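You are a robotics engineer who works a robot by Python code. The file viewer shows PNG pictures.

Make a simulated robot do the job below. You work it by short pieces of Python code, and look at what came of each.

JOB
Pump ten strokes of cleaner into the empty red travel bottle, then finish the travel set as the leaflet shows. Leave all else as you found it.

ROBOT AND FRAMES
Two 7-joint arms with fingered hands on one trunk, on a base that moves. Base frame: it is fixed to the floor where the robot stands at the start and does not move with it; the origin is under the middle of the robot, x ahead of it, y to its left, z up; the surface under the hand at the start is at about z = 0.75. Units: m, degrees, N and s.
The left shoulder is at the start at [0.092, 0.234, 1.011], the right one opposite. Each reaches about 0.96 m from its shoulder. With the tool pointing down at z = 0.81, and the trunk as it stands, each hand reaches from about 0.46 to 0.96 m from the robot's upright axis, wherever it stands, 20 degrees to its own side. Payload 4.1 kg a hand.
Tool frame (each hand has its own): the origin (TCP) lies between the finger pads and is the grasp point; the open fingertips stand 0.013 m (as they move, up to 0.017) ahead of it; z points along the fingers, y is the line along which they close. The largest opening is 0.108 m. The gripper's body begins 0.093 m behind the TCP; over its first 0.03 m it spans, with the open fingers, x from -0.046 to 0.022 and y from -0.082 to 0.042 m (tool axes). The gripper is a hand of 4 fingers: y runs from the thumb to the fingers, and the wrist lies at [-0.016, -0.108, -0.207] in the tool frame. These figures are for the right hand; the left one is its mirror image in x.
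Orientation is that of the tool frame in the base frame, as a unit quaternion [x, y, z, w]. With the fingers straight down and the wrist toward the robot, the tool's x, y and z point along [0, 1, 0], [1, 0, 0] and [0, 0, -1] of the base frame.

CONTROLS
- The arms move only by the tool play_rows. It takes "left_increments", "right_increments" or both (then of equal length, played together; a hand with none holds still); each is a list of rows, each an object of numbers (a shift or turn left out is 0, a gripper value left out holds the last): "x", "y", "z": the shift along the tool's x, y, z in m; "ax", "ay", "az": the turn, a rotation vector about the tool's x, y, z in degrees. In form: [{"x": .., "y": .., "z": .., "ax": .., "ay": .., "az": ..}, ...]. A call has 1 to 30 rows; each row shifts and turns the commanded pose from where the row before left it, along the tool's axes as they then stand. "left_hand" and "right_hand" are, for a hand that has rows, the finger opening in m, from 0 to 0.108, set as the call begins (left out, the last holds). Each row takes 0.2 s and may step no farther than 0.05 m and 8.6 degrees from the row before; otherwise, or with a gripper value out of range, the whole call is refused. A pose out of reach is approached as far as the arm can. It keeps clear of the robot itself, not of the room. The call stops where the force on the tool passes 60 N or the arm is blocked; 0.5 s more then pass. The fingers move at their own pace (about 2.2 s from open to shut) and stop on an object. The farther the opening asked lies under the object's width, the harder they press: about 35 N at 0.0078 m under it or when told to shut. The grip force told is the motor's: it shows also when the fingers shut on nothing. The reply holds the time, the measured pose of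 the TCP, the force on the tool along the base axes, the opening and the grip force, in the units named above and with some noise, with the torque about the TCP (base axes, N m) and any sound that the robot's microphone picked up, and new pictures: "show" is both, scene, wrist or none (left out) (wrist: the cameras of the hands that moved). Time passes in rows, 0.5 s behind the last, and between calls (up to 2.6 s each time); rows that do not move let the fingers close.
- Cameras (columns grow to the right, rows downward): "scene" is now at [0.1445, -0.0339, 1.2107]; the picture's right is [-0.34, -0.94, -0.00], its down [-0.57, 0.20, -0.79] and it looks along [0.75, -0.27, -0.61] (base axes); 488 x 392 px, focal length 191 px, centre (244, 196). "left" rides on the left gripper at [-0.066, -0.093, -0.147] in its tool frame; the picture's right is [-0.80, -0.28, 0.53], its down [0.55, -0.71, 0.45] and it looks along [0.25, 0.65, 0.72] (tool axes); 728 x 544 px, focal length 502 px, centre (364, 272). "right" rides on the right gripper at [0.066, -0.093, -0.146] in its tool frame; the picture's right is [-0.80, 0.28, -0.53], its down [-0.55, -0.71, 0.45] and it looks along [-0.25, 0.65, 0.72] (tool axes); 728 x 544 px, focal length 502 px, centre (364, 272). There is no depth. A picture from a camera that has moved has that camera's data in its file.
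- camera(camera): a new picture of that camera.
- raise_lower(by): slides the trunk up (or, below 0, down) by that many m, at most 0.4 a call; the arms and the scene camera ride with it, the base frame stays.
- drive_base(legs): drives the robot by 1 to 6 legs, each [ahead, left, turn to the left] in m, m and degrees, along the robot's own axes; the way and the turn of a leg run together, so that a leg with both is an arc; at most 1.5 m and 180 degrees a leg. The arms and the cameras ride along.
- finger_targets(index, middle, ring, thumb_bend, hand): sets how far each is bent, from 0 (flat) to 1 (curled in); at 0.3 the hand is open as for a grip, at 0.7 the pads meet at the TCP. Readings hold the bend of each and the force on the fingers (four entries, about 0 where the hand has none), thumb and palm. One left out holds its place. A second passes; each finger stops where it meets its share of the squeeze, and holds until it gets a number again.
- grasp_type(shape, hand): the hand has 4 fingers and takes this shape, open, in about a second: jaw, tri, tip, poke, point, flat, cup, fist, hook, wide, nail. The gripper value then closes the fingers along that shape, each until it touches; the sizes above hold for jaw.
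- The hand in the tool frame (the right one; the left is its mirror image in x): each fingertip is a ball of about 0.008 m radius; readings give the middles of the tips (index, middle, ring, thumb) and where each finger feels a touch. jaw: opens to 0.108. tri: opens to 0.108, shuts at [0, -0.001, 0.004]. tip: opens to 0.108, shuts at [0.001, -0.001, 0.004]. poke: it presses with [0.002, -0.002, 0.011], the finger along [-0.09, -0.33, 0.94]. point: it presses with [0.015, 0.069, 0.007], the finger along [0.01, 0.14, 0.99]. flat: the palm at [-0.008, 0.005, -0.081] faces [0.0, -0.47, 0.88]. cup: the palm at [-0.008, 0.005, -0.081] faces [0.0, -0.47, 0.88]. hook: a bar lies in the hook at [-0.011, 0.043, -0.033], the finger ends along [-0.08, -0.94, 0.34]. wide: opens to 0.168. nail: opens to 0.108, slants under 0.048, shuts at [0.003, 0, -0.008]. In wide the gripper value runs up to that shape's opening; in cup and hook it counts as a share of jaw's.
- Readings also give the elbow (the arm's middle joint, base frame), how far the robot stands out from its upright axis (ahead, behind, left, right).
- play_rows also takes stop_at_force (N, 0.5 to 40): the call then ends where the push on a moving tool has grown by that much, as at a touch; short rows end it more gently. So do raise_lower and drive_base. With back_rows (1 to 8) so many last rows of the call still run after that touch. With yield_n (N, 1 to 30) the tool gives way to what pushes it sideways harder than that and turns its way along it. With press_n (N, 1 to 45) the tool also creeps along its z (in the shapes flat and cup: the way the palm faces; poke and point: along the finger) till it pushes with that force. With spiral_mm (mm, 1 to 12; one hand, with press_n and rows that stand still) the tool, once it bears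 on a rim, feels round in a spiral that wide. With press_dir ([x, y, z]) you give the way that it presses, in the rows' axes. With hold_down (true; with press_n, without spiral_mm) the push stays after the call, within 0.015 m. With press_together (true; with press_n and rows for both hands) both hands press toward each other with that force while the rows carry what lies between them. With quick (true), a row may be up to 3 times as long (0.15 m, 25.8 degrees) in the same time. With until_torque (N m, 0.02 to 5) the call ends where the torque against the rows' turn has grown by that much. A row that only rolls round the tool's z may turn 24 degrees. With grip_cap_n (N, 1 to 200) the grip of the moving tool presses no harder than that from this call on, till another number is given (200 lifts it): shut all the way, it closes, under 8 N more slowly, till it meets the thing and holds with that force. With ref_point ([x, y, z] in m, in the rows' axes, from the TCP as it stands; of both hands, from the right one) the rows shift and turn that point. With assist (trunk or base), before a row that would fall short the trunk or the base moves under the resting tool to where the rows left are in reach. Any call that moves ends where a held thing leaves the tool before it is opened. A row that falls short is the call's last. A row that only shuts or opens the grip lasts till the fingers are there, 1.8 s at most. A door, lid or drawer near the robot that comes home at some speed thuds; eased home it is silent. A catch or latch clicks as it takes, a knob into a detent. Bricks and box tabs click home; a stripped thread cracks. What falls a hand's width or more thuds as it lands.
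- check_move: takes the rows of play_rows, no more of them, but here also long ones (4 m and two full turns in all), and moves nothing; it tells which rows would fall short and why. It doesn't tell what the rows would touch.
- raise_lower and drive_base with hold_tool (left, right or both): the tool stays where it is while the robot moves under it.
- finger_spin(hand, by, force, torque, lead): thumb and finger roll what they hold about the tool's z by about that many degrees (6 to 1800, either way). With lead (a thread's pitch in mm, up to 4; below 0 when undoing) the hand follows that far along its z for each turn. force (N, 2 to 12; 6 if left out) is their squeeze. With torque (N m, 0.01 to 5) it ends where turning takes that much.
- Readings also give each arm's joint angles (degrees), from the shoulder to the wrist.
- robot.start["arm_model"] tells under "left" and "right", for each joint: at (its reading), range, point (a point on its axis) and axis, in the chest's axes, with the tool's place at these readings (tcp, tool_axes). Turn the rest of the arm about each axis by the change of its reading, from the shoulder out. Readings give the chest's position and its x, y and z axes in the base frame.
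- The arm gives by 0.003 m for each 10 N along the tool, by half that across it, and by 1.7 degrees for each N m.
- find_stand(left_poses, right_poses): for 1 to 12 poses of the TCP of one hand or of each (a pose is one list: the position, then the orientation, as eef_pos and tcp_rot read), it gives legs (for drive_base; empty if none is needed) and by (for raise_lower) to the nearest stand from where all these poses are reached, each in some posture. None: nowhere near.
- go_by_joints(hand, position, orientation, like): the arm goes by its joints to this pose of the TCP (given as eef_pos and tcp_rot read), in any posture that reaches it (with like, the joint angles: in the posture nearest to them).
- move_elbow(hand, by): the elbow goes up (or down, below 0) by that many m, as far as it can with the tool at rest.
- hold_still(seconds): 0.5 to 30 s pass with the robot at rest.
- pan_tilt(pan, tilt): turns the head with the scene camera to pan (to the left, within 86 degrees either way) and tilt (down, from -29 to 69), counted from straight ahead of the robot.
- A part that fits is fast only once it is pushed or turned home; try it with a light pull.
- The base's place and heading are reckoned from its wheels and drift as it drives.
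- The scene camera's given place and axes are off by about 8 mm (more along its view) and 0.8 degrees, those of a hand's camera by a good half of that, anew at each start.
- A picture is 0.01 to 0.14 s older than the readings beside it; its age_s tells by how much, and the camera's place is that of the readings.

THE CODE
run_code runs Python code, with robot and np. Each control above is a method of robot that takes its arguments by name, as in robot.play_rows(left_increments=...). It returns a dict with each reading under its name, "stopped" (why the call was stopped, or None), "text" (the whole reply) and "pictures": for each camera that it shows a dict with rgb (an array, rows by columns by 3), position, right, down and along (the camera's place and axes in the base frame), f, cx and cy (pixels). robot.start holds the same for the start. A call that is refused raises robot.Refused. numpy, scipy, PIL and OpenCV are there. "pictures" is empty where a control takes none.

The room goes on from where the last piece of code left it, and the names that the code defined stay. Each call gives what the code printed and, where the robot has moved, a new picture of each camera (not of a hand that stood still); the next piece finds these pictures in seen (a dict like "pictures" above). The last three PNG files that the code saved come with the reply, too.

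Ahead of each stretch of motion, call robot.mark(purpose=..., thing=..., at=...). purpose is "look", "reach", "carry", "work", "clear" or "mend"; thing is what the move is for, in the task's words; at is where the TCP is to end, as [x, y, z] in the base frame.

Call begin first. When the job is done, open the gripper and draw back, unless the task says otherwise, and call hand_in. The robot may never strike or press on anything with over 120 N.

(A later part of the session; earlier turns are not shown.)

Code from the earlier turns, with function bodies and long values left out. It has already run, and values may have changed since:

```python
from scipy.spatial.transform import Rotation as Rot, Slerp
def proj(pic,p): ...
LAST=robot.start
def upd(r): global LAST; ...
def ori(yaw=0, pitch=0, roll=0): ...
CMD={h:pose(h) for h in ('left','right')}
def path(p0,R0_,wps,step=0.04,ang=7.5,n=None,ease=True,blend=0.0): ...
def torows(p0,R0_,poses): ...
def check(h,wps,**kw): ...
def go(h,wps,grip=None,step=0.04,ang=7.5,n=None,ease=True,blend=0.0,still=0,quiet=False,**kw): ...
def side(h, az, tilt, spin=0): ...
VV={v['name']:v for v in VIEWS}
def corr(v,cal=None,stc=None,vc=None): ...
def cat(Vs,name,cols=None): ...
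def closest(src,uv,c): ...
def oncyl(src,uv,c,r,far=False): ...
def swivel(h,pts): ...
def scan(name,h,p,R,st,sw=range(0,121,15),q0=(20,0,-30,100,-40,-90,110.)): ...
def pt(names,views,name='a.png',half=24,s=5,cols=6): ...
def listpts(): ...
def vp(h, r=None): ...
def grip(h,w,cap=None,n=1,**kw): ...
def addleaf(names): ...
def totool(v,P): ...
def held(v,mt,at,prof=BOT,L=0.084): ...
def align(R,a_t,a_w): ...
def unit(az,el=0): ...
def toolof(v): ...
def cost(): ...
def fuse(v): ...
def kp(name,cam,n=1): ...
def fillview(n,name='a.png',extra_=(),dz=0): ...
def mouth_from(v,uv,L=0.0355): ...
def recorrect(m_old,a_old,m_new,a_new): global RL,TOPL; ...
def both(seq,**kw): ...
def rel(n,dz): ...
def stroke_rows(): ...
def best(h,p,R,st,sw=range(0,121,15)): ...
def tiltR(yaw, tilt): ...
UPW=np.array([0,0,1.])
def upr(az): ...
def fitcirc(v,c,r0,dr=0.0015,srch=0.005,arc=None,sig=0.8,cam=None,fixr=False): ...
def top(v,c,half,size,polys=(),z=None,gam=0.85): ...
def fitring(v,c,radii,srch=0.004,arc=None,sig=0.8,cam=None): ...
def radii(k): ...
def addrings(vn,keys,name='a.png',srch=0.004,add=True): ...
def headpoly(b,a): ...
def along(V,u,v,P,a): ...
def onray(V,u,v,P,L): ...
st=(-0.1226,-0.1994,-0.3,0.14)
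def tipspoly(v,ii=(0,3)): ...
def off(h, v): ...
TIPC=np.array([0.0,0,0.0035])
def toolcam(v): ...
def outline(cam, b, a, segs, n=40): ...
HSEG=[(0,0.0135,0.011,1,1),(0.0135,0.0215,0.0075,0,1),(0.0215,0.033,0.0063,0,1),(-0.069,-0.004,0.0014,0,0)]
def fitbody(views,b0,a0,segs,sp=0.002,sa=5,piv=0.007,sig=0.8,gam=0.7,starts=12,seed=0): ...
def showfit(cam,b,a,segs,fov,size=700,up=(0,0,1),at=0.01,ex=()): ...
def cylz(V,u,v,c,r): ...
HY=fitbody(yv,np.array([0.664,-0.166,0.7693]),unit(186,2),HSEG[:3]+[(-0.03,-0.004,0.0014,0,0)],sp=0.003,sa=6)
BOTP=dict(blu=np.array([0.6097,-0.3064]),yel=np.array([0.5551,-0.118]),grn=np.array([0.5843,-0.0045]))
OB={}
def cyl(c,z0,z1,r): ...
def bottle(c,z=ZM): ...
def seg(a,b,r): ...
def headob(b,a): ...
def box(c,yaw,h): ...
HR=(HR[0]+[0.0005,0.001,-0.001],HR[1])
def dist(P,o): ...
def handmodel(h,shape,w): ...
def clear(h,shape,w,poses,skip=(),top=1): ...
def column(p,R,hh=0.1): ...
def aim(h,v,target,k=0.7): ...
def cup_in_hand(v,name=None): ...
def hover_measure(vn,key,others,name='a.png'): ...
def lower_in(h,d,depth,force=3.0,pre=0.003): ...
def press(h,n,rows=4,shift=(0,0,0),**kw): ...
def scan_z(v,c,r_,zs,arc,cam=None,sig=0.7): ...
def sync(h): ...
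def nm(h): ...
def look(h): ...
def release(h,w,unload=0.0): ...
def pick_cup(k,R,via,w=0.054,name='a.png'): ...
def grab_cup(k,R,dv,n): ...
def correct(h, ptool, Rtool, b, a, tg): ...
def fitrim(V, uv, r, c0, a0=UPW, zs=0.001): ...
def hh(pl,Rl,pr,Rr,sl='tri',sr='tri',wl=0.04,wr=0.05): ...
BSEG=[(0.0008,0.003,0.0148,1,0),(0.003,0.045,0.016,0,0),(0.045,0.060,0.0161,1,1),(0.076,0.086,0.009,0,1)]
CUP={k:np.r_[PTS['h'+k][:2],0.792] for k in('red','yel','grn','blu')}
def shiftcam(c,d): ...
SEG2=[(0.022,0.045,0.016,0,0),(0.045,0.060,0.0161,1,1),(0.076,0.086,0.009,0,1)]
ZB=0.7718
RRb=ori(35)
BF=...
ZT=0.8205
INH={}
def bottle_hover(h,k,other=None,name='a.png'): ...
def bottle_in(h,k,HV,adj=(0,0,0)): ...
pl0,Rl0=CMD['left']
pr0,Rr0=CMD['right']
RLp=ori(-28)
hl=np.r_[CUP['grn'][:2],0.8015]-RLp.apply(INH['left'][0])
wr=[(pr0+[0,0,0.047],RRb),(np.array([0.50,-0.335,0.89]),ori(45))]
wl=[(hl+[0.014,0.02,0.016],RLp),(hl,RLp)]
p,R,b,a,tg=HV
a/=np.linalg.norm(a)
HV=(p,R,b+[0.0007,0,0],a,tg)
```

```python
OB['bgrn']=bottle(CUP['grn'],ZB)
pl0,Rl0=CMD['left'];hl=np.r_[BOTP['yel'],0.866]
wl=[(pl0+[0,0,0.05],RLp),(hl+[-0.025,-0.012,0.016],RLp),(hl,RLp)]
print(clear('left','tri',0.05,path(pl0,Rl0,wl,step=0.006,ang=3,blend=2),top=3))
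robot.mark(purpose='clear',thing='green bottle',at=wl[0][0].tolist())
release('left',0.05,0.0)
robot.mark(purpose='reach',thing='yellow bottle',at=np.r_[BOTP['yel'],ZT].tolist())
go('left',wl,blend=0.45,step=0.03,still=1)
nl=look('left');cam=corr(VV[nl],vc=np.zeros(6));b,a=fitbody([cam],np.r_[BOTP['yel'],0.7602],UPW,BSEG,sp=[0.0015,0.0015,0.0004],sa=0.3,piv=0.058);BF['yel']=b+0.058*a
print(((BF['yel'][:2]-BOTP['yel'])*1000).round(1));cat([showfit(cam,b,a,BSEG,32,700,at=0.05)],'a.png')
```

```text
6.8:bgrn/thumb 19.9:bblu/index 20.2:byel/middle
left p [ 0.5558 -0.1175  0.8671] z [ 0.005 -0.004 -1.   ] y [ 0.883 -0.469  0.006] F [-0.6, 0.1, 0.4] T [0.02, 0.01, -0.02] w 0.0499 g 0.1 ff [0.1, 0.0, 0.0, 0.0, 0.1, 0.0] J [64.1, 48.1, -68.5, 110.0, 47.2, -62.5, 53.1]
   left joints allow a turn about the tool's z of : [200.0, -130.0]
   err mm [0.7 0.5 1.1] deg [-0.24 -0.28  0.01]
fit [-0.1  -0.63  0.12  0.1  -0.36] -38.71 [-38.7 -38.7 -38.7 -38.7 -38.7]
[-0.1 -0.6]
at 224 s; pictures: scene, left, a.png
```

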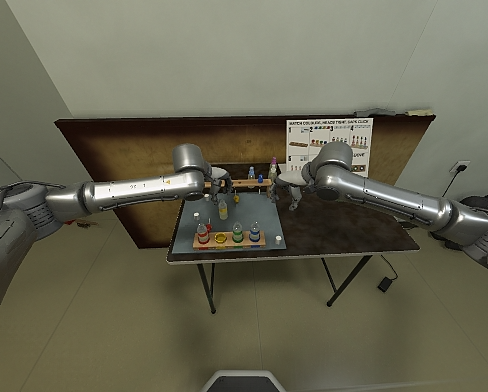

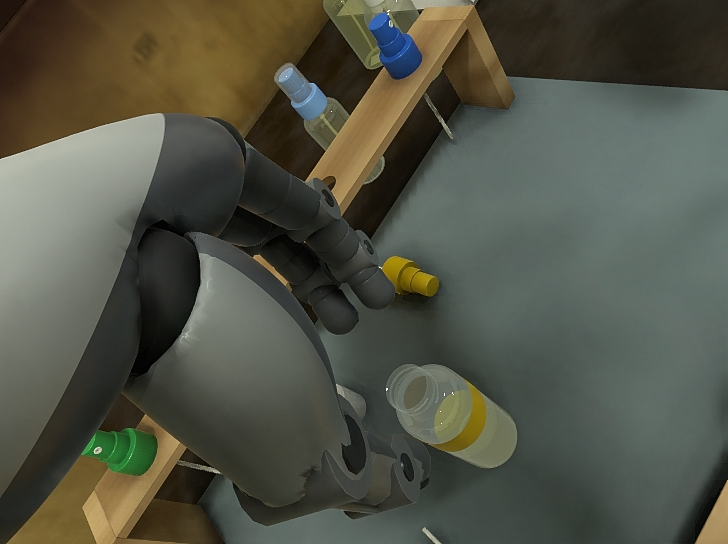

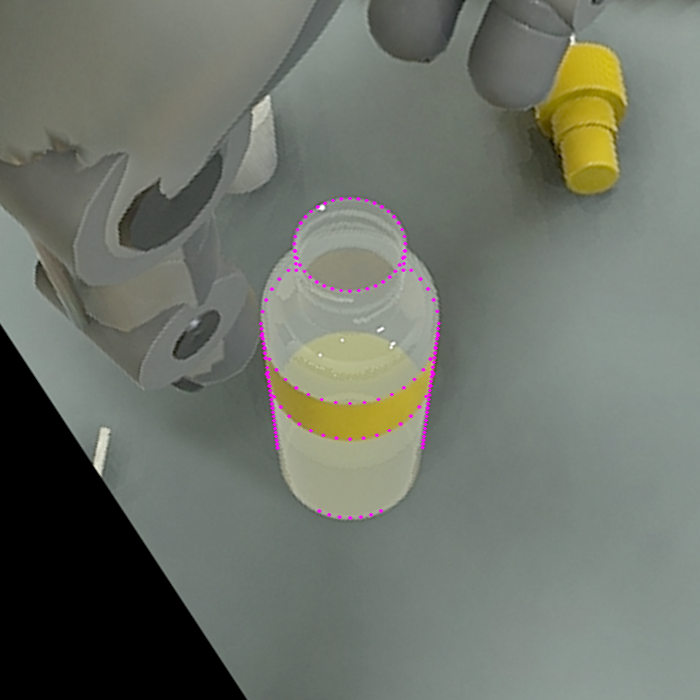

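```python
t=np.r_[BF['yel'][:2],ZT]+RLp.apply([0,0.0012,0])
go('left',[(CMD['left'][0]+t-VV[nl]['tool'][0],RLp)],step=0.016,quiet=True)
r=grip('left',0.0,cap=8,n=2)
nl=look('left');cam=corr(VV[nl],vc=np.zeros(6));p,R=VV[nl]['tool'];b,a=fitbody([cam],np.r_[BF['yel'][:2],0.7602],UPW,BSEG,sp=[0.0012,0.0012,0.0004],sa=1.5,piv=0.056)
INH['left']=(R.inv().apply(b-p),R.inv().apply(a));print(b,a,INH['left'])
ok=0.019<LAST['left_opening']<0.028 if 'left_opening' in LAST else None
print(ok,[k for k in LAST if 'left' in k])
pl0,Rl0=CMD['left'];hl=np.r_[CUP['yel'][:2],0.8015]-RLp.apply(INH['left'][0])
wl=[(pl0+[-0.003,0,0.04],RLp),(hl+[0.022,0.001,0.016],RLp),(hl,RLp)]
print(clear('left','tri',0.03,path(pl0,Rl0,wl,step=0.006,ang=3,blend=2),skip=('byel',),top=3),clear('left','tri',0.048,[(hl-[0,0,0.03],RLp)],skip=('byel',),top=3))
check('left',wl+[(hl-[0,0,0.03],RLp)])
```

```text
left p [ 0.5538 -0.1187  0.8195] z [ 0.004 -0.002 -1.   ] y [ 0.884 -0.468  0.004] F [0.2, -0.1, 0.1] T [0.01, 0.02, 0.02] w 0.0248 g 5.6 ff [2.3, 2.8, 0.1, 0.0, 4.6, 0.0] J [59.9, 45.8, -69.9, 107.3, 41.9, -59.8, 53.4]
   left_mean force : [0.01, -0.05, 0.19]
   left_touch : [[-0.0058, 0.013, 0.0036], [0.0074, 0.0139, 0.0037], None, [0.0013, -0.0162, 0.0027]]
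   right_mean force : [0.05, -0.01, 0.12]
   left joints allow a turn about the tool's z of : [200.0, -130.0]
   tips [[-0.0087, 0.018, 0.0038], [0.0096, 0.0191, 0.004], [0.0272, -0.0078, -0.0661], [0.0008, -0.0212, 0.0027]]
fit [-0.79  0.87 -0.18  0.95 -1.15] -28.9 [-28.9 -28.9 -28.9 -28.9 -28.9]
[ 0.553  -0.1186  0.76  ] [0.0216 0.0144 0.9997] (array([-0.0006, -0.0015,  0.0596]), array([ 0.0235,  0.0176, -0.9996]))
None ['left_eef_pos', 'left_tcp_rot', 'left_ft_force', 'left_mean force', 'left_ft_torque', 'left_grip_width', 'left_grip_force', 'left_shape', 'left_bend', 'left_finger forces', 'left_fingertips', 'left_touch', 'left_joint angles', 'left_elbow', "left joints allow a turn about the tool's z of", 'trunk travel left (down, up)']
24.6:bgrn/index 30.6:bred/thumb 50.4:mat/index 18.1:bgrn/index 23.7:bred/ring 29.9:cyel/thumb
6 every row is in reach
left fingertips at the last pose, as now bent (base frame): [[0.445, -0.136, 0.827], [0.454, -0.12, 0.827], [0.438, -0.092, 0.897], [0.414, -0.108, 0.828]]
at 227 s; pictures: scene, left
```

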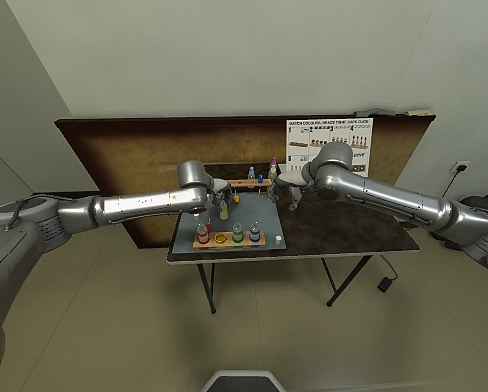

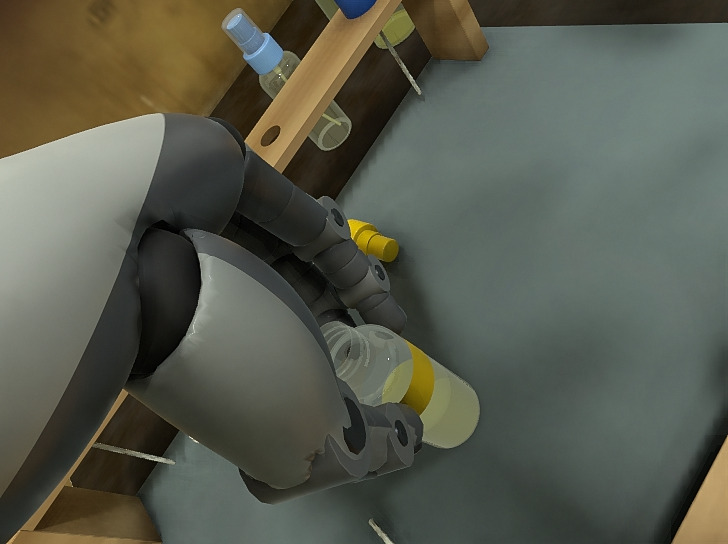

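```python
robot.mark(purpose='carry',thing='yellow bottle',at=(hl-[0,0,0.03]).tolist())
go('left',wl,blend=0.6,step=0.026,still=1)
HV=bottle_hover('left','yel','right')
```

```text
left p [ 0.4318 -0.119   0.8618] z [ 0.004 -0.002 -1.   ] y [ 0.884 -0.468  0.004] F [-0.5, 0.2, -0.5] T [-0.01, 0.0, 0.02] w 0.0247 g 8.7 ff [2.5, 3.4, 0.1, 0.0, 6.3, 0.0] J [57.8, 53.0, -70.0, 132.3, 36.5, -72.6, 66.8]
   left_touch : [[-0.0067, 0.0135, 0.0043], [0.0085, 0.0142, 0.0038], None, [0.0015, -0.0158, 0.0024]]
   left joints allow a turn about the tool's z of : [240.0, -100.0]
   err mm [-1.9  0.4  0.7] deg [-0.14 -0.22  0.1 ]
 cup [-0.9  1.   0. ] 8.3
fit [ 0.17  0.03 -0.05 -0.7   0.25] -31.98 [-32. -32. -32. -32. -32.]
 bottle [ 0.4321 -0.1185  0.8019] [0.017  0.0036 0.9998] in tool [ 0.0008 -0.0003  0.0037] to cup [-0.9  0.3 -9.9]
at 229 s; pictures: scene, left, a.png
```

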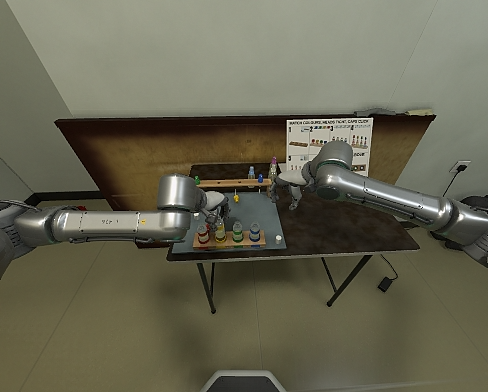

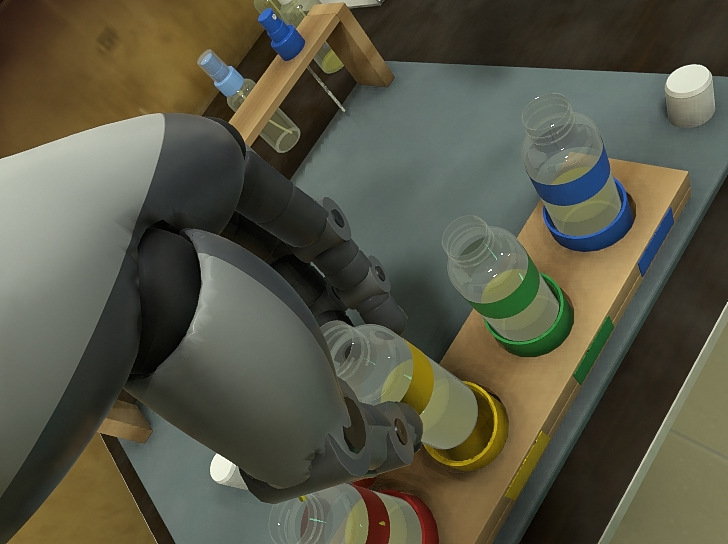

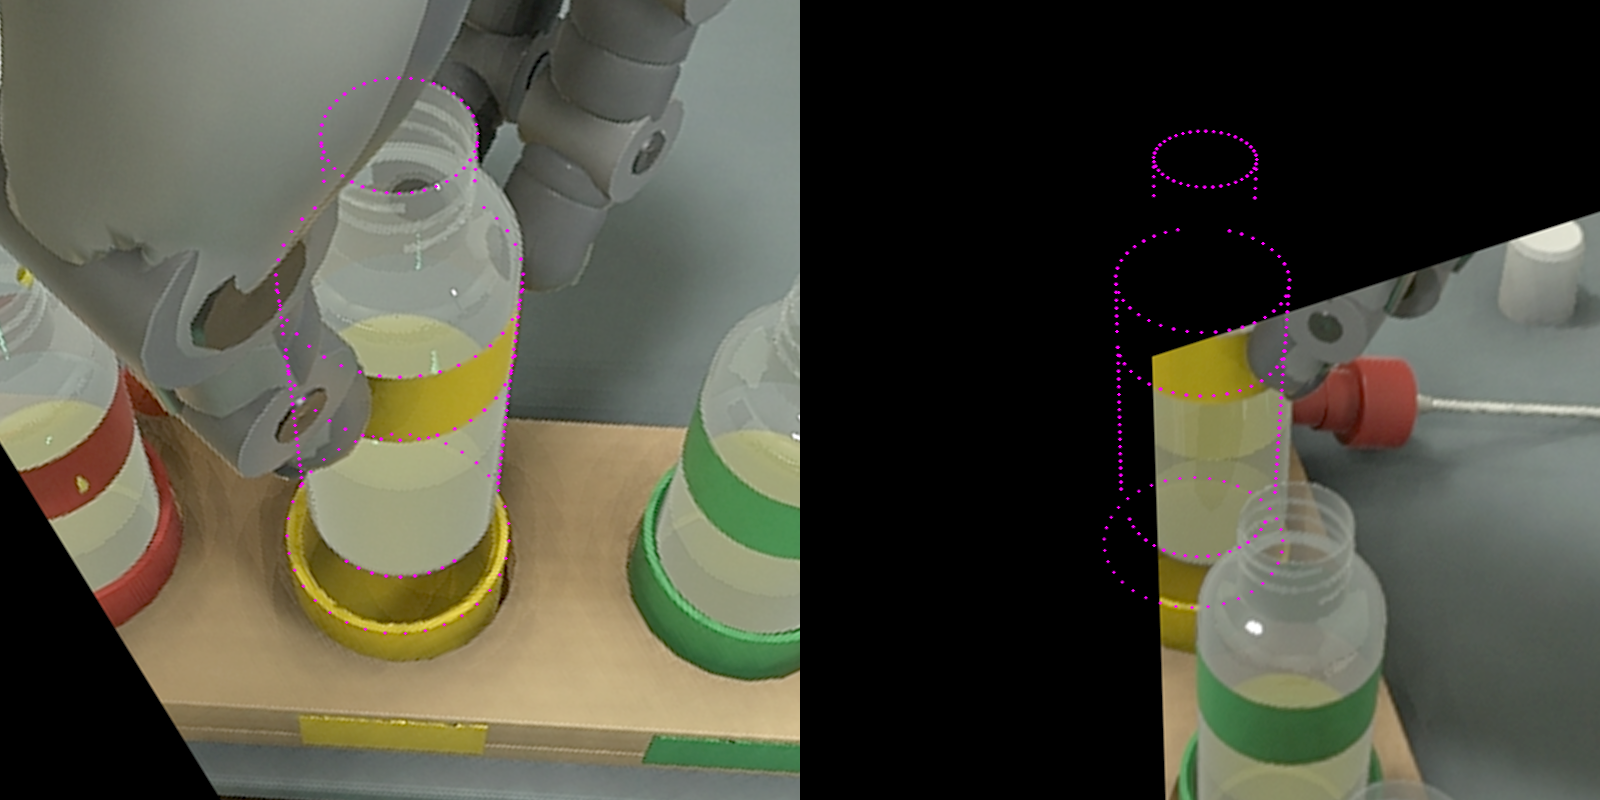

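```python
p,R,b,a,tg=HV;a=np.array([0.008,0.003,1.]);a/=np.linalg.norm(a);HV=(p,R,b+[0.0007,0,0],a,tg)
b2,a2=bottle_in('left','yel',HV)
OB['byel']=bottle(CUP['yel'],ZB)
```

```text
STOPPED: stopped in row 8 (left hand): the force on the tool changed by as much as was asked; the commanded pose now lies on the row's line, as far along as the tool got
left p [ 0.4325 -0.1199  0.8312] z [ 0.012 -0.004 -1.   ] y [ 0.884 -0.467  0.013] F [1.7, 0.6, 0.6] T [0.0, -0.05, 0.01] w 0.0262 g 7.8 ff [3.0, 3.8, 0.0, 0.1, 6.3, 0.0] J [54.5, 51.6, -71.5, 130.4, 31.6, -71.1, 66.4]
   left_touch : [[-0.0062, 0.0126, 0.0037], [0.0078, 0.013, 0.0028], None, [0.001, -0.0169, 0.0031]]
   left joints allow a turn about the tool's z of : [240.0, -100.0]
   stopped in row 8 (left hand) : the force on the tool changed by as much as was asked; the commanded pose now lies on the row's line, as far along as the tool got
   err mm [ 0.8 -0.6  5. ] deg [-0.43 -0.23  0.16]
sunk 20.0
fit [-0.04  0.36  0.01 -0.02 -1.57] -28.83 [-28.8 -28.8 -28.8 -28.8 -28.8]
[ 0.4322 -0.1183  0.7721] [ 0.0273 -0.003   0.9996]
at 232 s; pictures: scene, left, a.png
```

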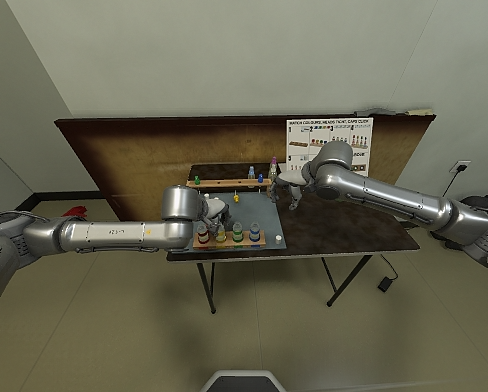

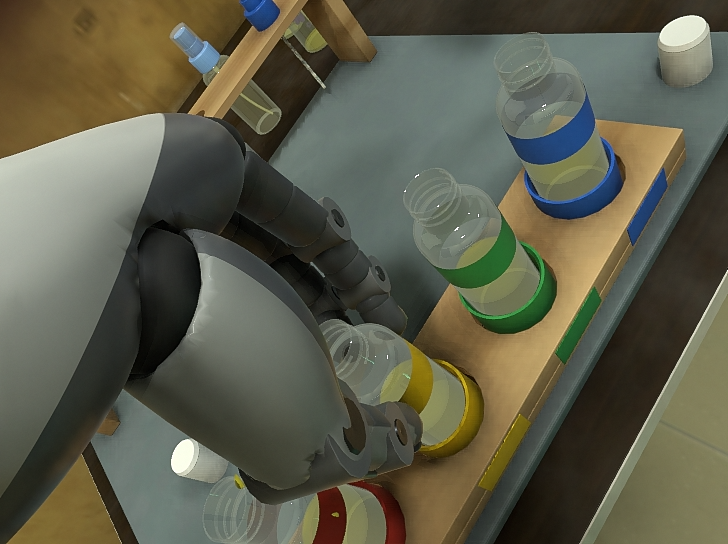

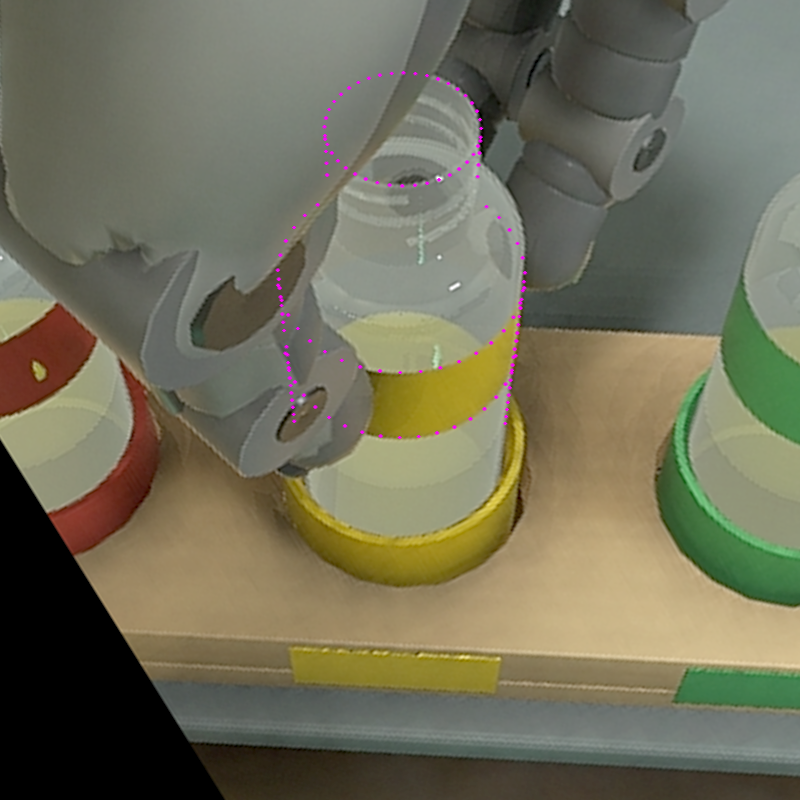

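```python
import itertools
def oth(h): return 'left' if h=='right' else 'right'
ZHOLD=0.812;ZSCR=0.859
def hhg(h,p,R,s,w,p2,R2,s2,w2):
    return hh(p,R,p2,R2,s,s2,w,w2) if h=='left' else hh(p2,R2,p,R,s2,s,w2,w)
def cmin(h,shape,w,poses,skip=()):
    s=clear(h,shape,w,poses,skip,1);return float(s.split(':')[0]),s
for k,h in(('red','left'),('yel','left'),('grn','right'),('blu','right')):
    sg=1 if h=='left' else -1;t=np.r_[CUP[k][:2],ZHOLD];t2=np.r_[CUP[k][:2],ZSCR]
    azs=(-90,-70,-50,-30) if k in('red','blu') else (-25,-15,-5,5)
    for az in azs:
        for tilt in (55,70,85):
            R_=side(h,az*sg,tilt);c1=cmin(h,'tri',0.042,[(t-R_.apply([0,0,0.003+d]),R_) for d in(0,0.015,0.03)],skip=('b'+k,'Hred'))
            if c1[0]<-3: print(k,az,tilt,c1[1]);continue
            hs=[hhg(h,t-R_.apply([0,0,0.003]),R_,'tri',0.026,t2,ori(y*sg),'tip',0.035)[0] for y in(0,30,60,90,120)]
            print(k,az,tilt,c1[1],best(h,t,R_,st),[float(x) for x in hs])
for k,h in(('red','right'),('yel','right'),('grn','left'),('blu','left')):
    sg=1 if h=='right' else -1;t2=np.r_[CUP[k][:2],ZSCR]
    print(k,h,[best(h,t2,ori(y*sg),st) for y in(0,30,60,90,120)])
```

```text
red -90 55 7.3:cred/middle 28@90j4[0-90] [3.4, 0.7, 1.0, 11.1, 9.4]
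red -90 70 6.3:cred/middle 25@75j4[0-120] [13.9, 9.0, 8.9, 16.3, 17.2]
red -90 85 -2.4:holder/ring 31@75j4[0-75] [17.5, 15.1, 16.0, 22.4, 24.4]
red -70 55 7.3:cred/middle 19@75j4[0-90] [8.7, 5.3, -0.6, 3.6, 10.2]
red -70 70 6.3:cred/middle 26@60j4[0-75] [17.6, 12.1, 8.0, 10.6, 19.9]
red -70 85 0.2:holder/ring 34@45j4[0-45] [18.9, 16.6, 15.0, 17.6, 25.3]
red -50 55 7.3:cred/middle 15@45j4[0-90] [8.5, 1.8, 2.7, -0.4, 7.1]
red -50 70 6.3:cred/middle 23@45j4[0-60] [17.2, 15.8, 10.3, 8.0, 13.1]
red -50 85 -1.3:holder/ring 31@15j4[0-30] [21.1, 18.2, 15.8, 15.2, 19.8]
red -30 55 7.3:cred/middle 21@0j4[0-60] [9.2, 9.9, 3.4, 0.7, 1.0]
red -30 70 6.3:cred/middle 26@0j4[0-60] [17.4, 18.4, 13.9, 9.0, 8.9]
red -30 85 -2.1:holder/ring 12@0j7[0-15] [24.6, 19.9, 17.5, 15.1, 16.0]
yel -25 55 -6.0:bred/index
yel -25 70 -6.0:bred/index
yel -25 85 -7.4:cred/ring
yel -15 55 -1.4:bred/index 21@0j2[0-30] [12.6, 8.2, 4.3, 3.9, -0.7]
yel -15 70 -0.6:bred/index 24@0j2[0-45] [19.7, 17.0, 16.8, 11.3, 7.9]
yel -15 85 -2.9:holder/ring 3@0j7[0-15] [26.8, 21.9, 18.7, 16.1, 15.0]
yel -5 55 2.6:bred/index 18@0j2[0-15] [15.4, 8.6, 11.0, 6.8, -0.2]
yel -5 70 3.3:bred/index 21@0j2[0-30] [20.3, 17.1, 18.5, 12.9, 8.4]
yel -5 85 -2.8:holder/ring 1@0j7[0-0] [25.9, 23.6, 19.4, 17.0, 14.9]
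yel 5 55 4.8:bgrn/thumb 11@0j6[0-0] [11.2, 10.1, 9.1, 1.5, 1.7]
yel 5 70 5.2:bgrn/thumb 17@0j7[0-15] [16.8, 18.0, 17.7, 14.9, 9.6]
yel 5 85 -0.1:holder/ring -1@0j7[-] [23.1, 25.4, 20.5, 17.9, 15.4]
grn -25 55 -3.6:bblu/index
grn -25 70 -2.8:bblu/index 20@15j7[0-45] [18.0, 17.7, 14.9, 9.6, 8.4]
grn -25 85 -2.9:holder/ring 3@0j7[0-15] [25.4, 20.5, 17.9, 15.4, 15.5]
grn -15 55 0.9:bblu/index 13@0j2[0-30] [12.6, 8.2, 4.3, 3.9, -0.7]
grn -15 70 1.7:bblu/index 16@0j2[0-30] [19.7, 17.0, 16.8, 11.3, 7.9]
grn -15 85 -2.9:holder/ring 0@0j7[0-0] [26.8, 21.9, 18.7, 16.1, 15.0]
grn -5 55 4.0:bblu/index 9@0j2[0-15] [15.4, 8.6, 11.0, 6.8, -0.2]
grn -5 70 4.9:bblu/index 12@0j2[0-30] [20.3, 17.1, 18.5, 12.9, 8.4]
grn -5 85 -1.4:holder/ring -2@0j7[-] [25.9, 23.6, 19.4, 17.0, 14.9]
grn 5 55 2.2:byel/thumb 5@0j2[0-0] [11.2, 10.1, 9.1, 1.5, 1.7]
grn 5 70 2.9:byel/thumb 7@0j2[0-15] [16.8, 18.0, 17.7, 14.9, 9.6]
grn 5 85 2.2:holder/ring -5@0j7[-] [23.1, 25.4, 20.5, 17.9, 15.4]
blu -90 55 7.3:cblu/middle 26@75j4[0-90] [3.4, 0.7, 1.0, 11.1, 9.4]
blu -90 70 6.3:cblu/middle 29@60j4[0-60] [13.9, 9.0, 8.9, 16.3, 17.2]
blu -90 85 -4.8:cap4/palm
blu -70 55 7.3:cblu/middle 22@75j4[0-90] [8.7, 5.3, -0.6, 3.6, 10.2]
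blu -70 70 6.3:cblu/middle 28@45j4[0-60] [17.6, 12.1, 8.0, 10.6, 19.9]
blu -70 85 -6.9:cap4/ring
blu -50 55 7.3:cblu/middle 23@0j4[0-75] [8.5, 1.8, 2.7, -0.4, 7.1]
blu -50 70 6.3:cblu/middle 28@30j4[0-60] [17.2, 15.8, 10.3, 8.0, 13.1]
blu -50 85 -1.7:holder/ring 27@0j2[0-30] [21.1, 18.2, 15.8, 15.2, 19.8]
blu -30 55 7.3:cblu/middle 28@15j6[0-60] [9.2, 9.9, 3.4, 0.7, 1.0]
blu -30 70 6.3:cblu/middle 26@15j7[0-45] [17.4, 18.4, 13.9, 9.0, 8.9]
blu -30 85 -2.1:holder/ring 7@0j7[0-15] [24.6, 19.9, 17.5, 15.1, 16.0]
red right ['34@120j4[0-120]', '33@75j4[0-120]', '35@60j4[0-120]', '42@75j4[0-120]', '45@90j2[15-120]']
yel right ['26@105j4[0-120]', '27@60j4[0-120]', '30@45j4[0-120]', '37@60j4[0-120]', '51@90j4[15-120]']
grn left ['17@75j6[0-120]', '18@45j4[0-120]', '22@120j4[0-120]', '30@60j4[15-120]', '43@90j4[30-120]']
blu left ['22@90j4[0-120]', '23@60j4[0-120]', '26@120j4[0-120]', '34@60j4[15-120]', '47@90j4[30-120]']
at 232 s; pictures: none, as the robot has not moved
```

```python
print(HR,HY,TIPC,HSEG,OB['Hred'],OB['rack'])
for k,h,azs in(('red','left',(-100,-90,-80,-70)),('yel','left',(-15,-10,-5,0)),('grn','right',(-15,-10,-5)),('blu','right',(-90,-70,-50))):
    sg=1 if h=='left' else -1;t=np.r_[CUP[k][:2],0.81];t2=np.r_[CUP[k][:2],ZSCR]
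    for az in azs:
        for tilt in (62,70):
            R_=side(h,az*sg,tilt);c1=cmin(h,'tip',0.042,[(t-R_.apply([0,0,0.003+d]),R_) for d in(0,0.015,0.03)],skip=('b'+k,'Hred'))
            hs=[hhg(h,t-R_.apply([0,0,0.003]),R_,'tip',0.03,t2,ori(y*sg),'tip',0.035) for y in(-30,0,30,60,90)]
            print(k,az,tilt,c1[1],best(h,t,R_,st),[(float(x[0]),x[1][:3],x[2][:3]) for x in hs])
```

```text
(array([ 0.4867, -0.0647,  0.7773]), array([-0.9659, -0.0551,  0.253 ])) (array([ 0.6614, -0.1658,  0.7714]), array([-0.9913, -0.1294, -0.0249])) [0.     0.     0.0035] [(0, 0.0135, 0.011, 1, 1), (0.0135, 0.0215, 0.0075, 0, 1), (0.0215, 0.033, 0.0063, 0, 1), (-0.069, -0.004, 0.0014, 0, 0)] [('seg', array([ 0.4818, -0.065 ,  0.7786]), array([ 0.478 , -0.0652,  0.7796]), 0.0115), ('seg', array([ 0.4867, -0.0647,  0.7773]), array([ 0.4596, -0.0662,  0.7844]), 0.0072), ('seg', array([ 0.4867, -0.0647,  0.7773]), array([ 0.5533, -0.0609,  0.7599]), 0.0015)] [('box', array([ 0.6815, -0.1367,  0.8345]), Rotation.from_matrix(array([[ 0.9986, -0.0523,  0.    ],
                            [ 0.0523,  0.9986,  0.    ],
                            [ 0.    ,  0.    ,  1.    ]])), array([0.019, 0.179, 0.003])), ('box', array([0.6724, 0.0371, 0.798 ]), Rotation.from_matrix(array([[ 0.9986, -0.0523,  0.    ],
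                            [ 0.0523,  0.9986,  0.    ],
                            [ 0.    ,  0.    ,  1.    ]])), array([0.019, 0.005, 0.039])), ('box', array([ 0.6906, -0.3104,  0.798 ]), Rotation.from_matrix(array([[ 0.9986, -0.0523,  0.    ],
                            [ 0.0523,  0.9986,  0.    ],
                            [ 0.    ,  0.    ,  1.    ]])), array([0.019, 0.005, 0.039]))]
red -100 62 11.0:cred/thumb 26@15j4[0-120] [(17.9, 'thu', 'thu'), (17.4, 'ind', 'ind'), (10.9, 'ind', 'ind'), (12.3, 'ind', 'ind'), (19.7, 'thu', 'ind')]
red -100 70 6.5:holder/ring 30@15j4[0-90] [(22.1, 'thu', 'thu'), (21.8, 'ind', 'ind'), (16.1, 'ind', 'ind'), (17.1, 'ind', 'ind'), (23.4, 'thu', 'ind')]
red -90 62 11.0:cred/thumb 23@75j4[0-75] [(16.0, 'thu', 'thu'), (20.3, 'ind', 'ind'), (12.4, 'ind', 'ind'), (10.6, 'ind', 'ind'), (18.1, 'ind', 'ind')]
red -90 70 6.6:holder/ring 25@75j4[0-120] [(20.3, 'thu', 'thu'), (24.1, 'ind', 'ind'), (17.6, 'ind', 'ind'), (15.9, 'ind', 'ind'), (22.2, 'ind', 'ind')]
red -80 62 11.0:cred/thumb 25@75j4[0-75] [(14.6, 'thu', 'thu'), (18.3, 'cam', 'cam'), (14.7, 'ind', 'ind'), (10.2, 'ind', 'ind'), (14.8, 'ind', 'ind')]
red -80 70 8.3:holder/ring 24@60j4[0-60] [(19.3, 'thu', 'thu'), (24.2, 'thu', 'thu'), (19.4, 'ind', 'ind'), (15.6, 'ind', 'ind'), (19.3, 'ind', 'ind')]
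red -70 62 11.0:cred/thumb 23@75j4[0-75] [(14.2, 'thu', 'thu'), (17.9, 'thu', 'thu'), (17.4, 'ind', 'ind'), (10.9, 'ind', 'ind'), (12.3, 'ind', 'ind')]
red -70 70 10.7:holder/ring 26@60j4[0-75] [(19.0, 'thu', 'thu'), (22.1, 'thu', 'thu'), (21.8, 'ind', 'ind'), (16.1, 'ind', 'ind'), (17.1, 'ind', 'ind')]
yel -15 62 -0.4:bred/index 23@15j6[0-45] [(15.2, 'ind', 'thu'), (17.7, 'thu', 'thu'), (14.3, 'thu', 'thu'), (18.5, 'cam', 'cam'), (16.1, 'ind', 'ind')]
yel -15 70 -0.2:bred/index 24@0j2[0-45] [(19.8, 'ind', 'thu'), (21.7, 'thu', 'thu'), (19.1, 'thu', 'thu'), (23.2, 'thu', 'thu'), (20.5, 'ind', 'ind')]
yel -10 62 1.8:bred/index 21@0j2[0-30] [(13.9, 'ind', 'thu'), (19.0, 'thu', 'thu'), (14.2, 'thu', 'thu'), (17.9, 'thu', 'thu'), (17.4, 'ind', 'ind')]
yel -10 70 1.9:bred/index 23@0j2[0-30] [(18.6, 'ind', 'thu'), (22.9, 'thu', 'thu'), (19.0, 'thu', 'thu'), (22.1, 'thu', 'thu'), (21.8, 'ind', 'ind')]
yel -5 62 3.8:bred/index 19@0j2[0-30] [(12.7, 'ind', 'thu'), (20.5, 'thu', 'thu'), (14.4, 'thu', 'thu'), (17.0, 'thu', 'thu'), (18.8, 'ind', 'ind')]
yel -5 70 4.0:bred/index 21@0j2[0-30] [(17.7, 'ind', 'thu'), (24.2, 'thu', 'thu'), (19.1, 'thu', 'thu'), (21.1, 'thu', 'thu'), (22.9, 'ind', 'ind')]
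yel 0 62 5.5:bred/index 18@0j2[0-15] [(11.8, 'ind', 'thu'), (20.0, 'ind', 'thu'), (14.9, 'thu', 'thu'), (16.0, 'thu', 'thu'), (20.3, 'ind', 'ind')]
yel 0 70 5.6:bred/index 19@0j7[0-30] [(17.0, 'ind', 'thu'), (24.2, 'ind', 'thu'), (19.4, 'thu', 'thu'), (20.3, 'thu', 'thu'), (24.1, 'ind', 'ind')]
grn -15 62 1.9:bblu/index 16@15j6[0-30] [(15.2, 'thu', 'ind'), (17.7, 'thu', 'thu'), (14.3, 'thu', 'thu'), (18.5, 'cam', 'cam'), (16.1, 'ind', 'ind')]
grn -15 70 2.1:bblu/index 16@0j2[0-30] [(19.8, 'thu', 'ind'), (21.7, 'thu', 'thu'), (19.1, 'thu', 'thu'), (23.2, 'thu', 'thu'), (20.5, 'ind', 'ind')]
grn -10 62 3.9:bblu/index 12@0j2[0-30] [(13.9, 'thu', 'ind'), (19.0, 'thu', 'thu'), (14.2, 'thu', 'thu'), (17.9, 'thu', 'thu'), (17.4, 'ind', 'ind')]
grn -10 70 4.0:bblu/index 14@0j2[0-30] [(18.6, 'thu', 'ind'), (22.9, 'thu', 'thu'), (19.0, 'thu', 'thu'), (22.1, 'thu', 'thu'), (21.8, 'ind', 'ind')]
grn -5 62 5.5:bblu/index 10@0j2[0-15] [(12.7, 'thu', 'ind'), (20.5, 'thu', 'thu'), (14.4, 'thu', 'thu'), (17.0, 'thu', 'thu'), (18.8, 'ind', 'ind')]
grn -5 70 5.6:bblu/index 12@0j2[0-30] [(17.7, 'thu', 'ind'), (24.2, 'thu', 'thu'), (19.1, 'thu', 'thu'), (21.1, 'thu', 'thu'), (22.9, 'ind', 'ind')]
blu -90 62 11.0:cblu/thumb 31@75j4[0-75] [(16.0, 'thu', 'thu'), (20.3, 'ind', 'ind'), (12.4, 'ind', 'ind'), (10.6, 'ind', 'ind'), (18.1, 'ind', 'ind')]
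blu -90 70 7.3:holder/ring 30@60j4[0-60] [(20.3, 'thu', 'thu'), (24.1, 'ind', 'ind'), (17.6, 'ind', 'ind'), (15.9, 'ind', 'ind'), (22.2, 'ind', 'ind')]
blu -70 62 11.0:cblu/thumb 25@60j4[0-75] [(14.2, 'thu', 'thu'), (17.9, 'thu', 'thu'), (17.4, 'ind', 'ind'), (10.9, 'ind', 'ind'), (12.3, 'ind', 'ind')]
blu -70 70 7.9:cap4/ring 28@45j4[0-60] [(19.0, 'thu', 'thu'), (22.1, 'thu', 'thu'), (21.8, 'ind', 'ind'), (16.1, 'ind', 'ind'), (17.1, 'ind', 'ind')]
blu -50 62 11.0:cblu/thumb 25@15j4[0-75] [(16.5, 'thu', 'thu'), (14.6, 'thu', 'thu'), (18.3, 'cam', 'cam'), (14.7, 'ind', 'ind'), (10.2, 'ind', 'ind')]
blu -50 70 8.1:holder/ring 29@30j4[0-60] [(20.8, 'thu', 'thu'), (19.3, 'thu', 'thu'), (24.2, 'thu', 'thu'), (19.4, 'ind', 'ind'), (15.6, 'ind', 'ind')]
at 232 s; pictures: none, as the robot has not moved
```

```python
bR,aR=HR;azR=np.degrees(np.arctan2(aR[1],aR[0]));RHg=ori(azR+90+0 if azR<0 else azR-270);print(azR,RHg.apply([0,1,0]),RHg.inv().apply(aR))
gp=bR+0.00675*aR-RHg.apply(TIPC)
a_t=RHg.inv().apply(aR);RUp=align(side('left',-95,75),a_t,UPW)
b_t=RHg.inv().apply(bR-gp);print(gp,b_t)
mo=np.r_[CUP['red'][:2],0.8578]
hovR=mo+[0,0,0.069+0.008]-RUp.apply(b_t);seatR=mo+[0,0,-0.006]-RUp.apply(b_t)
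pl0,Rl0=CMD['left']
w1=[(pl0+[0,0,0.045],Rl0),(np.array([0.474,-0.075,0.885]),RHg)]
w2=[(gp+[0,0,0.03],RHg),(gp,RHg)]
w3=[(gp+[0.004,0,0.06],RHg),(hovR+[0.03,0.0,0.004],Slerp([0,1],Rot.concatenate([RHg,RUp]))([0.75])[0]),(hovR,RUp)]
Rhold=side('left',-95,70);phold=np.r_[CUP['red'][:2],0.81]-Rhold.apply(TIPC)
w4=[(seatR,RUp),(phold,Rhold)]
print(clear('left','tri',0.048,path(pl0,Rl0,w1,step=0.006,ang=3,blend=2),top=2))
print(clear('left','tip',0.108,[w1[-1]],top=2),clear('left','tip',0.036,path(*w1[-1],w2,step=0.006,ang=3),skip=('Hred',),top=3))
P=path(gp,RHg,w3,step=0.006,ang=3,blend=3)
print(clear('left','tip',0.022,P,skip=('Hred',),top=3))
tube=np.array([p+R.apply(b_t-a_t*s) for p,R in P[3:] for s in(0.069,0.04)])
print({k:round(1000*min(dist(tube,o).min() for o in OB[k]),1) for k in('bred','byel','cap3','mat','holder')})
r=robot.check_move(left_increments=torows(pl0,Rl0,path(pl0,Rl0,w1+w2+w3+w4,step=0.06,ang=14,ease=False)));print(r['text'])
```

```text
-176.73295344450284 [ 0.057  -0.9984  0.    ] [-0.9675  0.     -0.253 ]
[ 0.4801 -0.065   0.7825] [0.0065 0.     0.0052]
7.8:byel/thumb 11.8:bred/thumb
37.8:byel/index 47.8:bgrn/index 10.5:mat/index 12.9:holder/index 20.5:table/index
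13.2:holder/index 13.5:mat/index 23.2:byel/index
{'bred': np.float64(8.0), 'byel': np.float64(51.3), 'cap3': np.float64(39.9), 'mat': np.float64(20.6), 'holder': np.float64(68.0)}
every row is in reach
left fingertips at the last pose, as now bent (base frame): [[0.446, -0.063, 0.819], [0.448, -0.057, 0.802], [0.43, 0.02, 0.811], [0.407, -0.055, 0.81]]
at 232 s; pictures: scene
```

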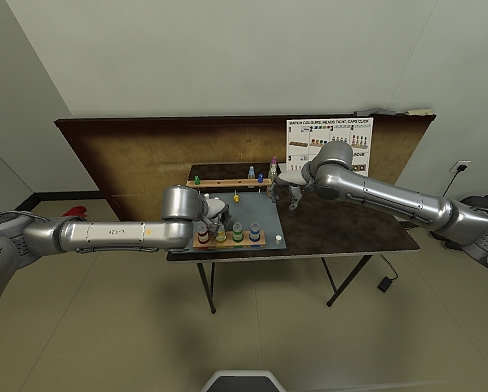

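```python
robot.mark(purpose='clear',thing='yellow bottle',at=w1[-1][0].tolist())
release('left',0.048,0.0)
go('left',[(pl0+[0,0,0.048],Rl0),w1[1]],blend=0.4,step=0.03,ang=8,quiet=True)
robot.mark(purpose='reach',thing='red head',at=gp.tolist())
r=upd(robot.grasp_type(shape='tip',hand='left'))
go('left',[w2[0]],grip=0.038,n=7,still=1)
nl=look('left');cam=corr(VV[nl],vc=np.zeros(6))
b,a=fitbody([cam],bR,aR,HSEG,sp=[0.0012,0.0012,0.0004],sa=1.5,piv=0.007);print(b,a,((b-bR)*1000).round(1))
cat([showfit(cam,b,a,HSEG,36,900,at=0.0)],'a.png')
```

```text
left p [ 0.4807 -0.0637  0.8133] z [-0.     0.002 -1.   ] y [ 0.056 -0.998 -0.002] F [-1.0, -0.1, 0.1] T [0.01, 0.02, 0.0] w 0.0394 g 0.0 ff [0.0, 0.1, 0.0, 0.0, 0.0, 0.0] J [63.3, 57.2, -69.8, 106.8, 98.2, -49.8, -32.8]
   left joints allow a turn about the tool's z of : [160.0, -170.0]
   err mm [0.6 1.3 0.8] deg [ 0.11  0.   -0.06]
fit [ 3.05 -3.17  0.29 -0.95  0.  ] -24.62 [-24.6 -24.6 -24.6 -15.6 -15.6]
[ 0.4897 -0.0677  0.7777] [-0.9658 -0.0713  0.2492] [ 3.1 -3.1  0.3]
at 239 s; pictures: scene, left, a.png
```

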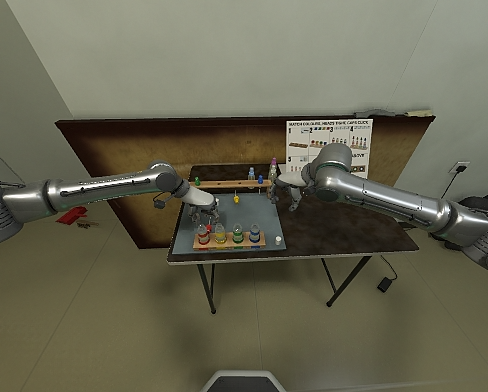

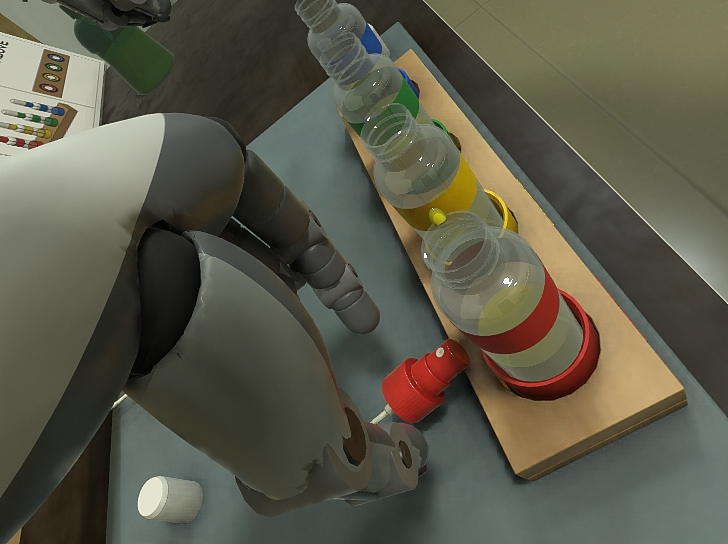

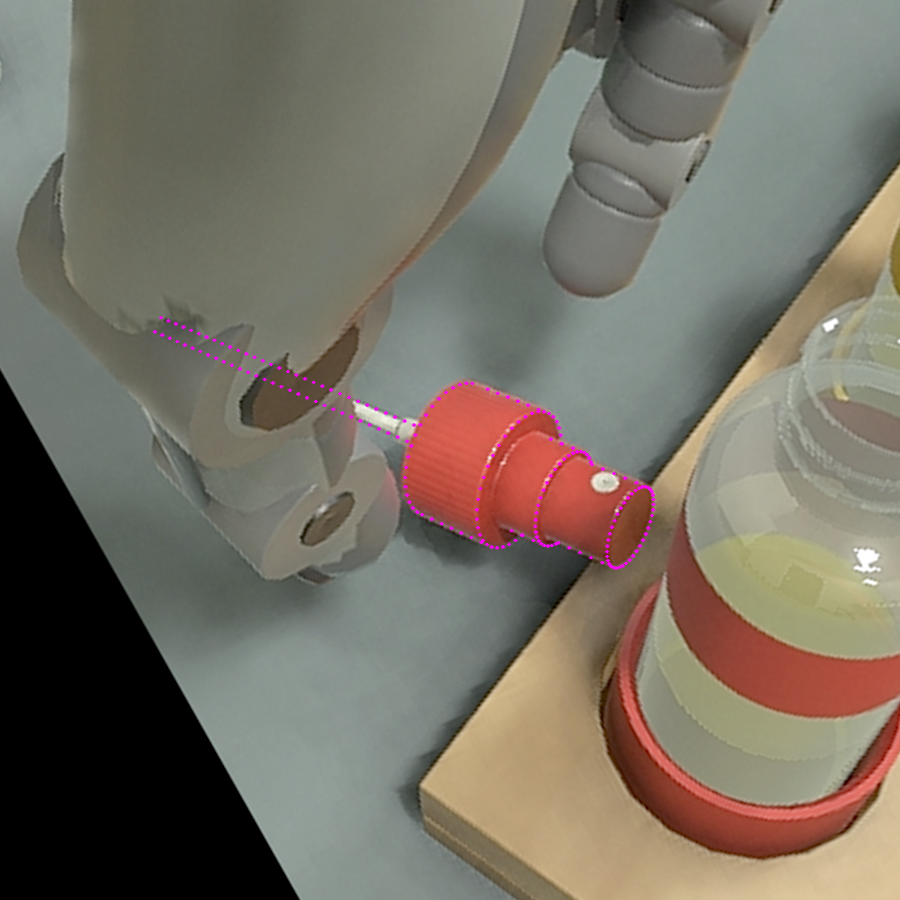

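```python
w=cam['position']-CUP['red'];az=np.degrees(np.arctan2(w[1],w[0]))
f_,s=fitring(VV[nl],CUP['red'],[.0191],0.004,cam=cam,arc=(az-80,az+80));print('cup',((f_-CUP['red'])*1000).round(1),s)
names=[k for k in VV if VV[k].get('cam')=='right'][-14:]
for k in names:
    c_=corr(VV[k],vc=np.zeros(6));q=proj(c_,np.array([b+0.007*a]))[0];print(k,VV[k]['tool'][0],q.round())
```

```text
cup [ 0.9 -0.9  0. ] 7.646571189091243
R47 [ 0.6166 -0.133   0.814 ] [246. 100.]
R48 [ 0.4325 -0.1806  0.8114] [252. 138.]
R49 [ 0.4366 -0.1778  0.8053] [245. 146.]
R50 [ 0.4365 -0.1795  0.8048] [244. 142.]
R51 [ 0.4342 -0.1791  0.8036] [249. 141.]
R52 [ 0.4371 -0.1795  0.7947] [261. 127.]
R57 [ 0.4473 -0.2047  0.8382] [224. 164.]
R59 [ 0.4474 -0.2047  0.838 ] [224. 164.]
R61 [ 0.6106 -0.3098  0.8661] [-268.   37.]
R63 [ 0.6115 -0.3058  0.8193] [-320.  -63.]
R64 [ 0.4398 -0.2386  0.8602] [198. 139.]
R66 [ 0.4399 -0.2384  0.8319] [212. 110.]
R68 [ 0.5027 -0.3346  0.8881] [100.  48.]
R73 [ 0.5028 -0.3344  0.8881] [100.  48.]
at 239 s; pictures: none, as the robot has not moved
```

```python
cams=[cam]+[corr(VV[k],vc=np.zeros(6)) for k in('R59','R66')]
cams[1]=shiftcam(cams[1],[0.0007,0.0008]);cams[2]=shiftcam(cams[2],[0.0007,0.0008])
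b2,a2=fitbody(cams,b,a,HSEG,sp=[0.0012,0.0012,0.001],sa=1.5,piv=0.007);print(b2,a2,((b2-b)*1000).round(1))
cat([showfit(c_,b2,a2,HSEG,16,520,at=0.01) for c_ in cams],'a.png')
```

```text
fit [-0.35  0.54  0.96  0.07 -0.01] -89.53 [-89.5 -89.5 -89.5 -89.5 -89.5]
[ 0.4894 -0.0672  0.7786] [-0.9658 -0.0702  0.2497] [-0.4  0.5  1. ]
at 239 s; pictures: a.png
```

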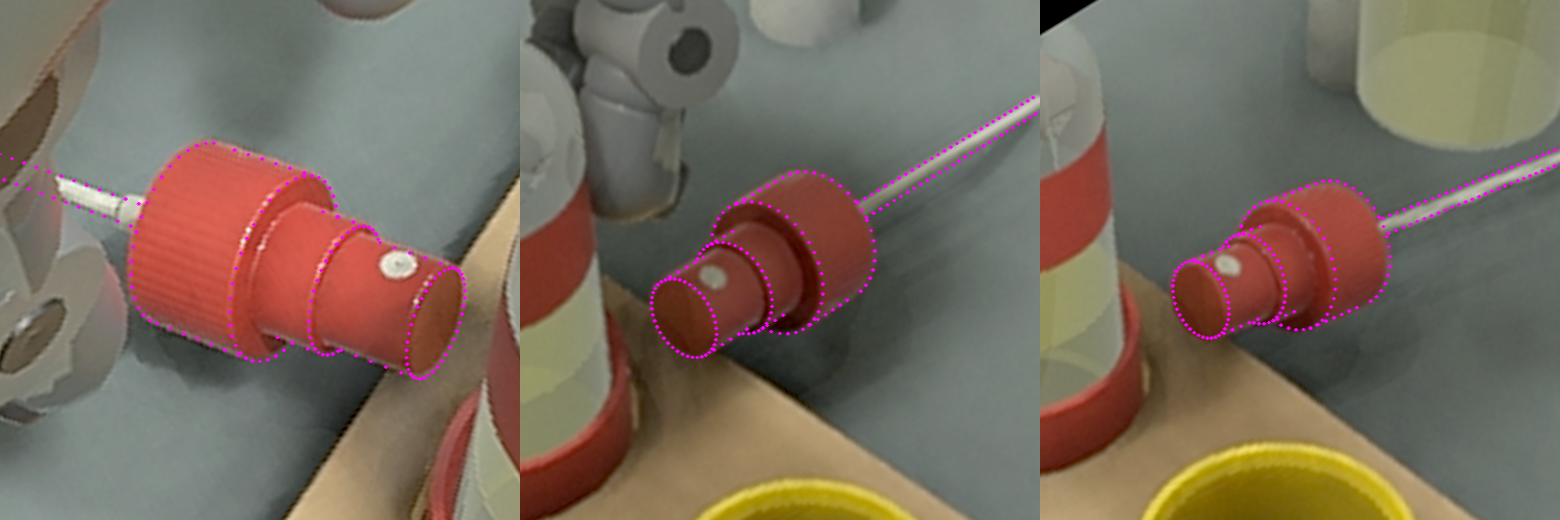

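```python
HR=(b2,a2);bR,aR=HR;azR=np.degrees(np.arctan2(aR[1],aR[0]));RHg=ori(azR+90)
gp=bR+0.007*aR-RHg.apply(TIPC)
go('left',[(CMD['left'][0]+gp-VV[nl]['tool'][0],RHg)],step=0.012,grip=0.034,quiet=True)
r=grip('left',0.0,cap=7,n=2)
nl=look('left');cam=corr(VV[nl],vc=np.zeros(6));p,R=VV[nl]['tool']
b,a=fitbody([cam],bR,aR,HSEG,sp=[0.001,0.001,0.0006],sa=2,piv=0.007);INH['left']=(R.inv().apply(b-p),R.inv().apply(a));print(b,a,INH['left'],R.inv().apply(b+0.00675*a-p))
cat([showfit(cam,b,a,HSEG,30,800,at=0.005)],'a.png')
```

```text
left p [ 0.4815 -0.0665  0.7831] z [ 0.004  0.002 -1.   ] y [ 0.074 -0.997 -0.002] F [-0.9, -0.3, 0.3] T [0.01, -0.03, -0.02] w 0.0198 g 7.5 ff [5.9, 0.0, 0.0, 0.1, 5.9, 0.0] J [61.0, 55.4, -71.0, 105.4, 94.9, -47.5, -32.3]
   left_mean force : [0.32, 0.12, -0.01]
   left_touch : [[-0.0006, 0.0126, 0.0043], None, None, [0.0003, -0.0097, 0.0031]]
   right_mean force : [0.01, 0.08, 0.02]
   left joints allow a turn about the tool's z of : [160.0, -170.0]
   tips [[-0.0009, 0.0175, 0.0042], [0.0089, -0.0048, -0.0579], [0.0266, -0.007, -0.066], [-0.0005, -0.0158, 0.0035]]
fit [-0.4   0.26  0.08 -0.24 -1.04] -22.02 [-22. -22. -22. -22. -22.]
[ 0.4889 -0.0669  0.7786] [-0.9608 -0.0782  0.2659] (array([0.0067, 0.0007, 0.0052]), array([-0.9628,  0.0054, -0.2703])) [0.0002 0.0007 0.0034]
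at 242 s; pictures: scene, left, a.png
```

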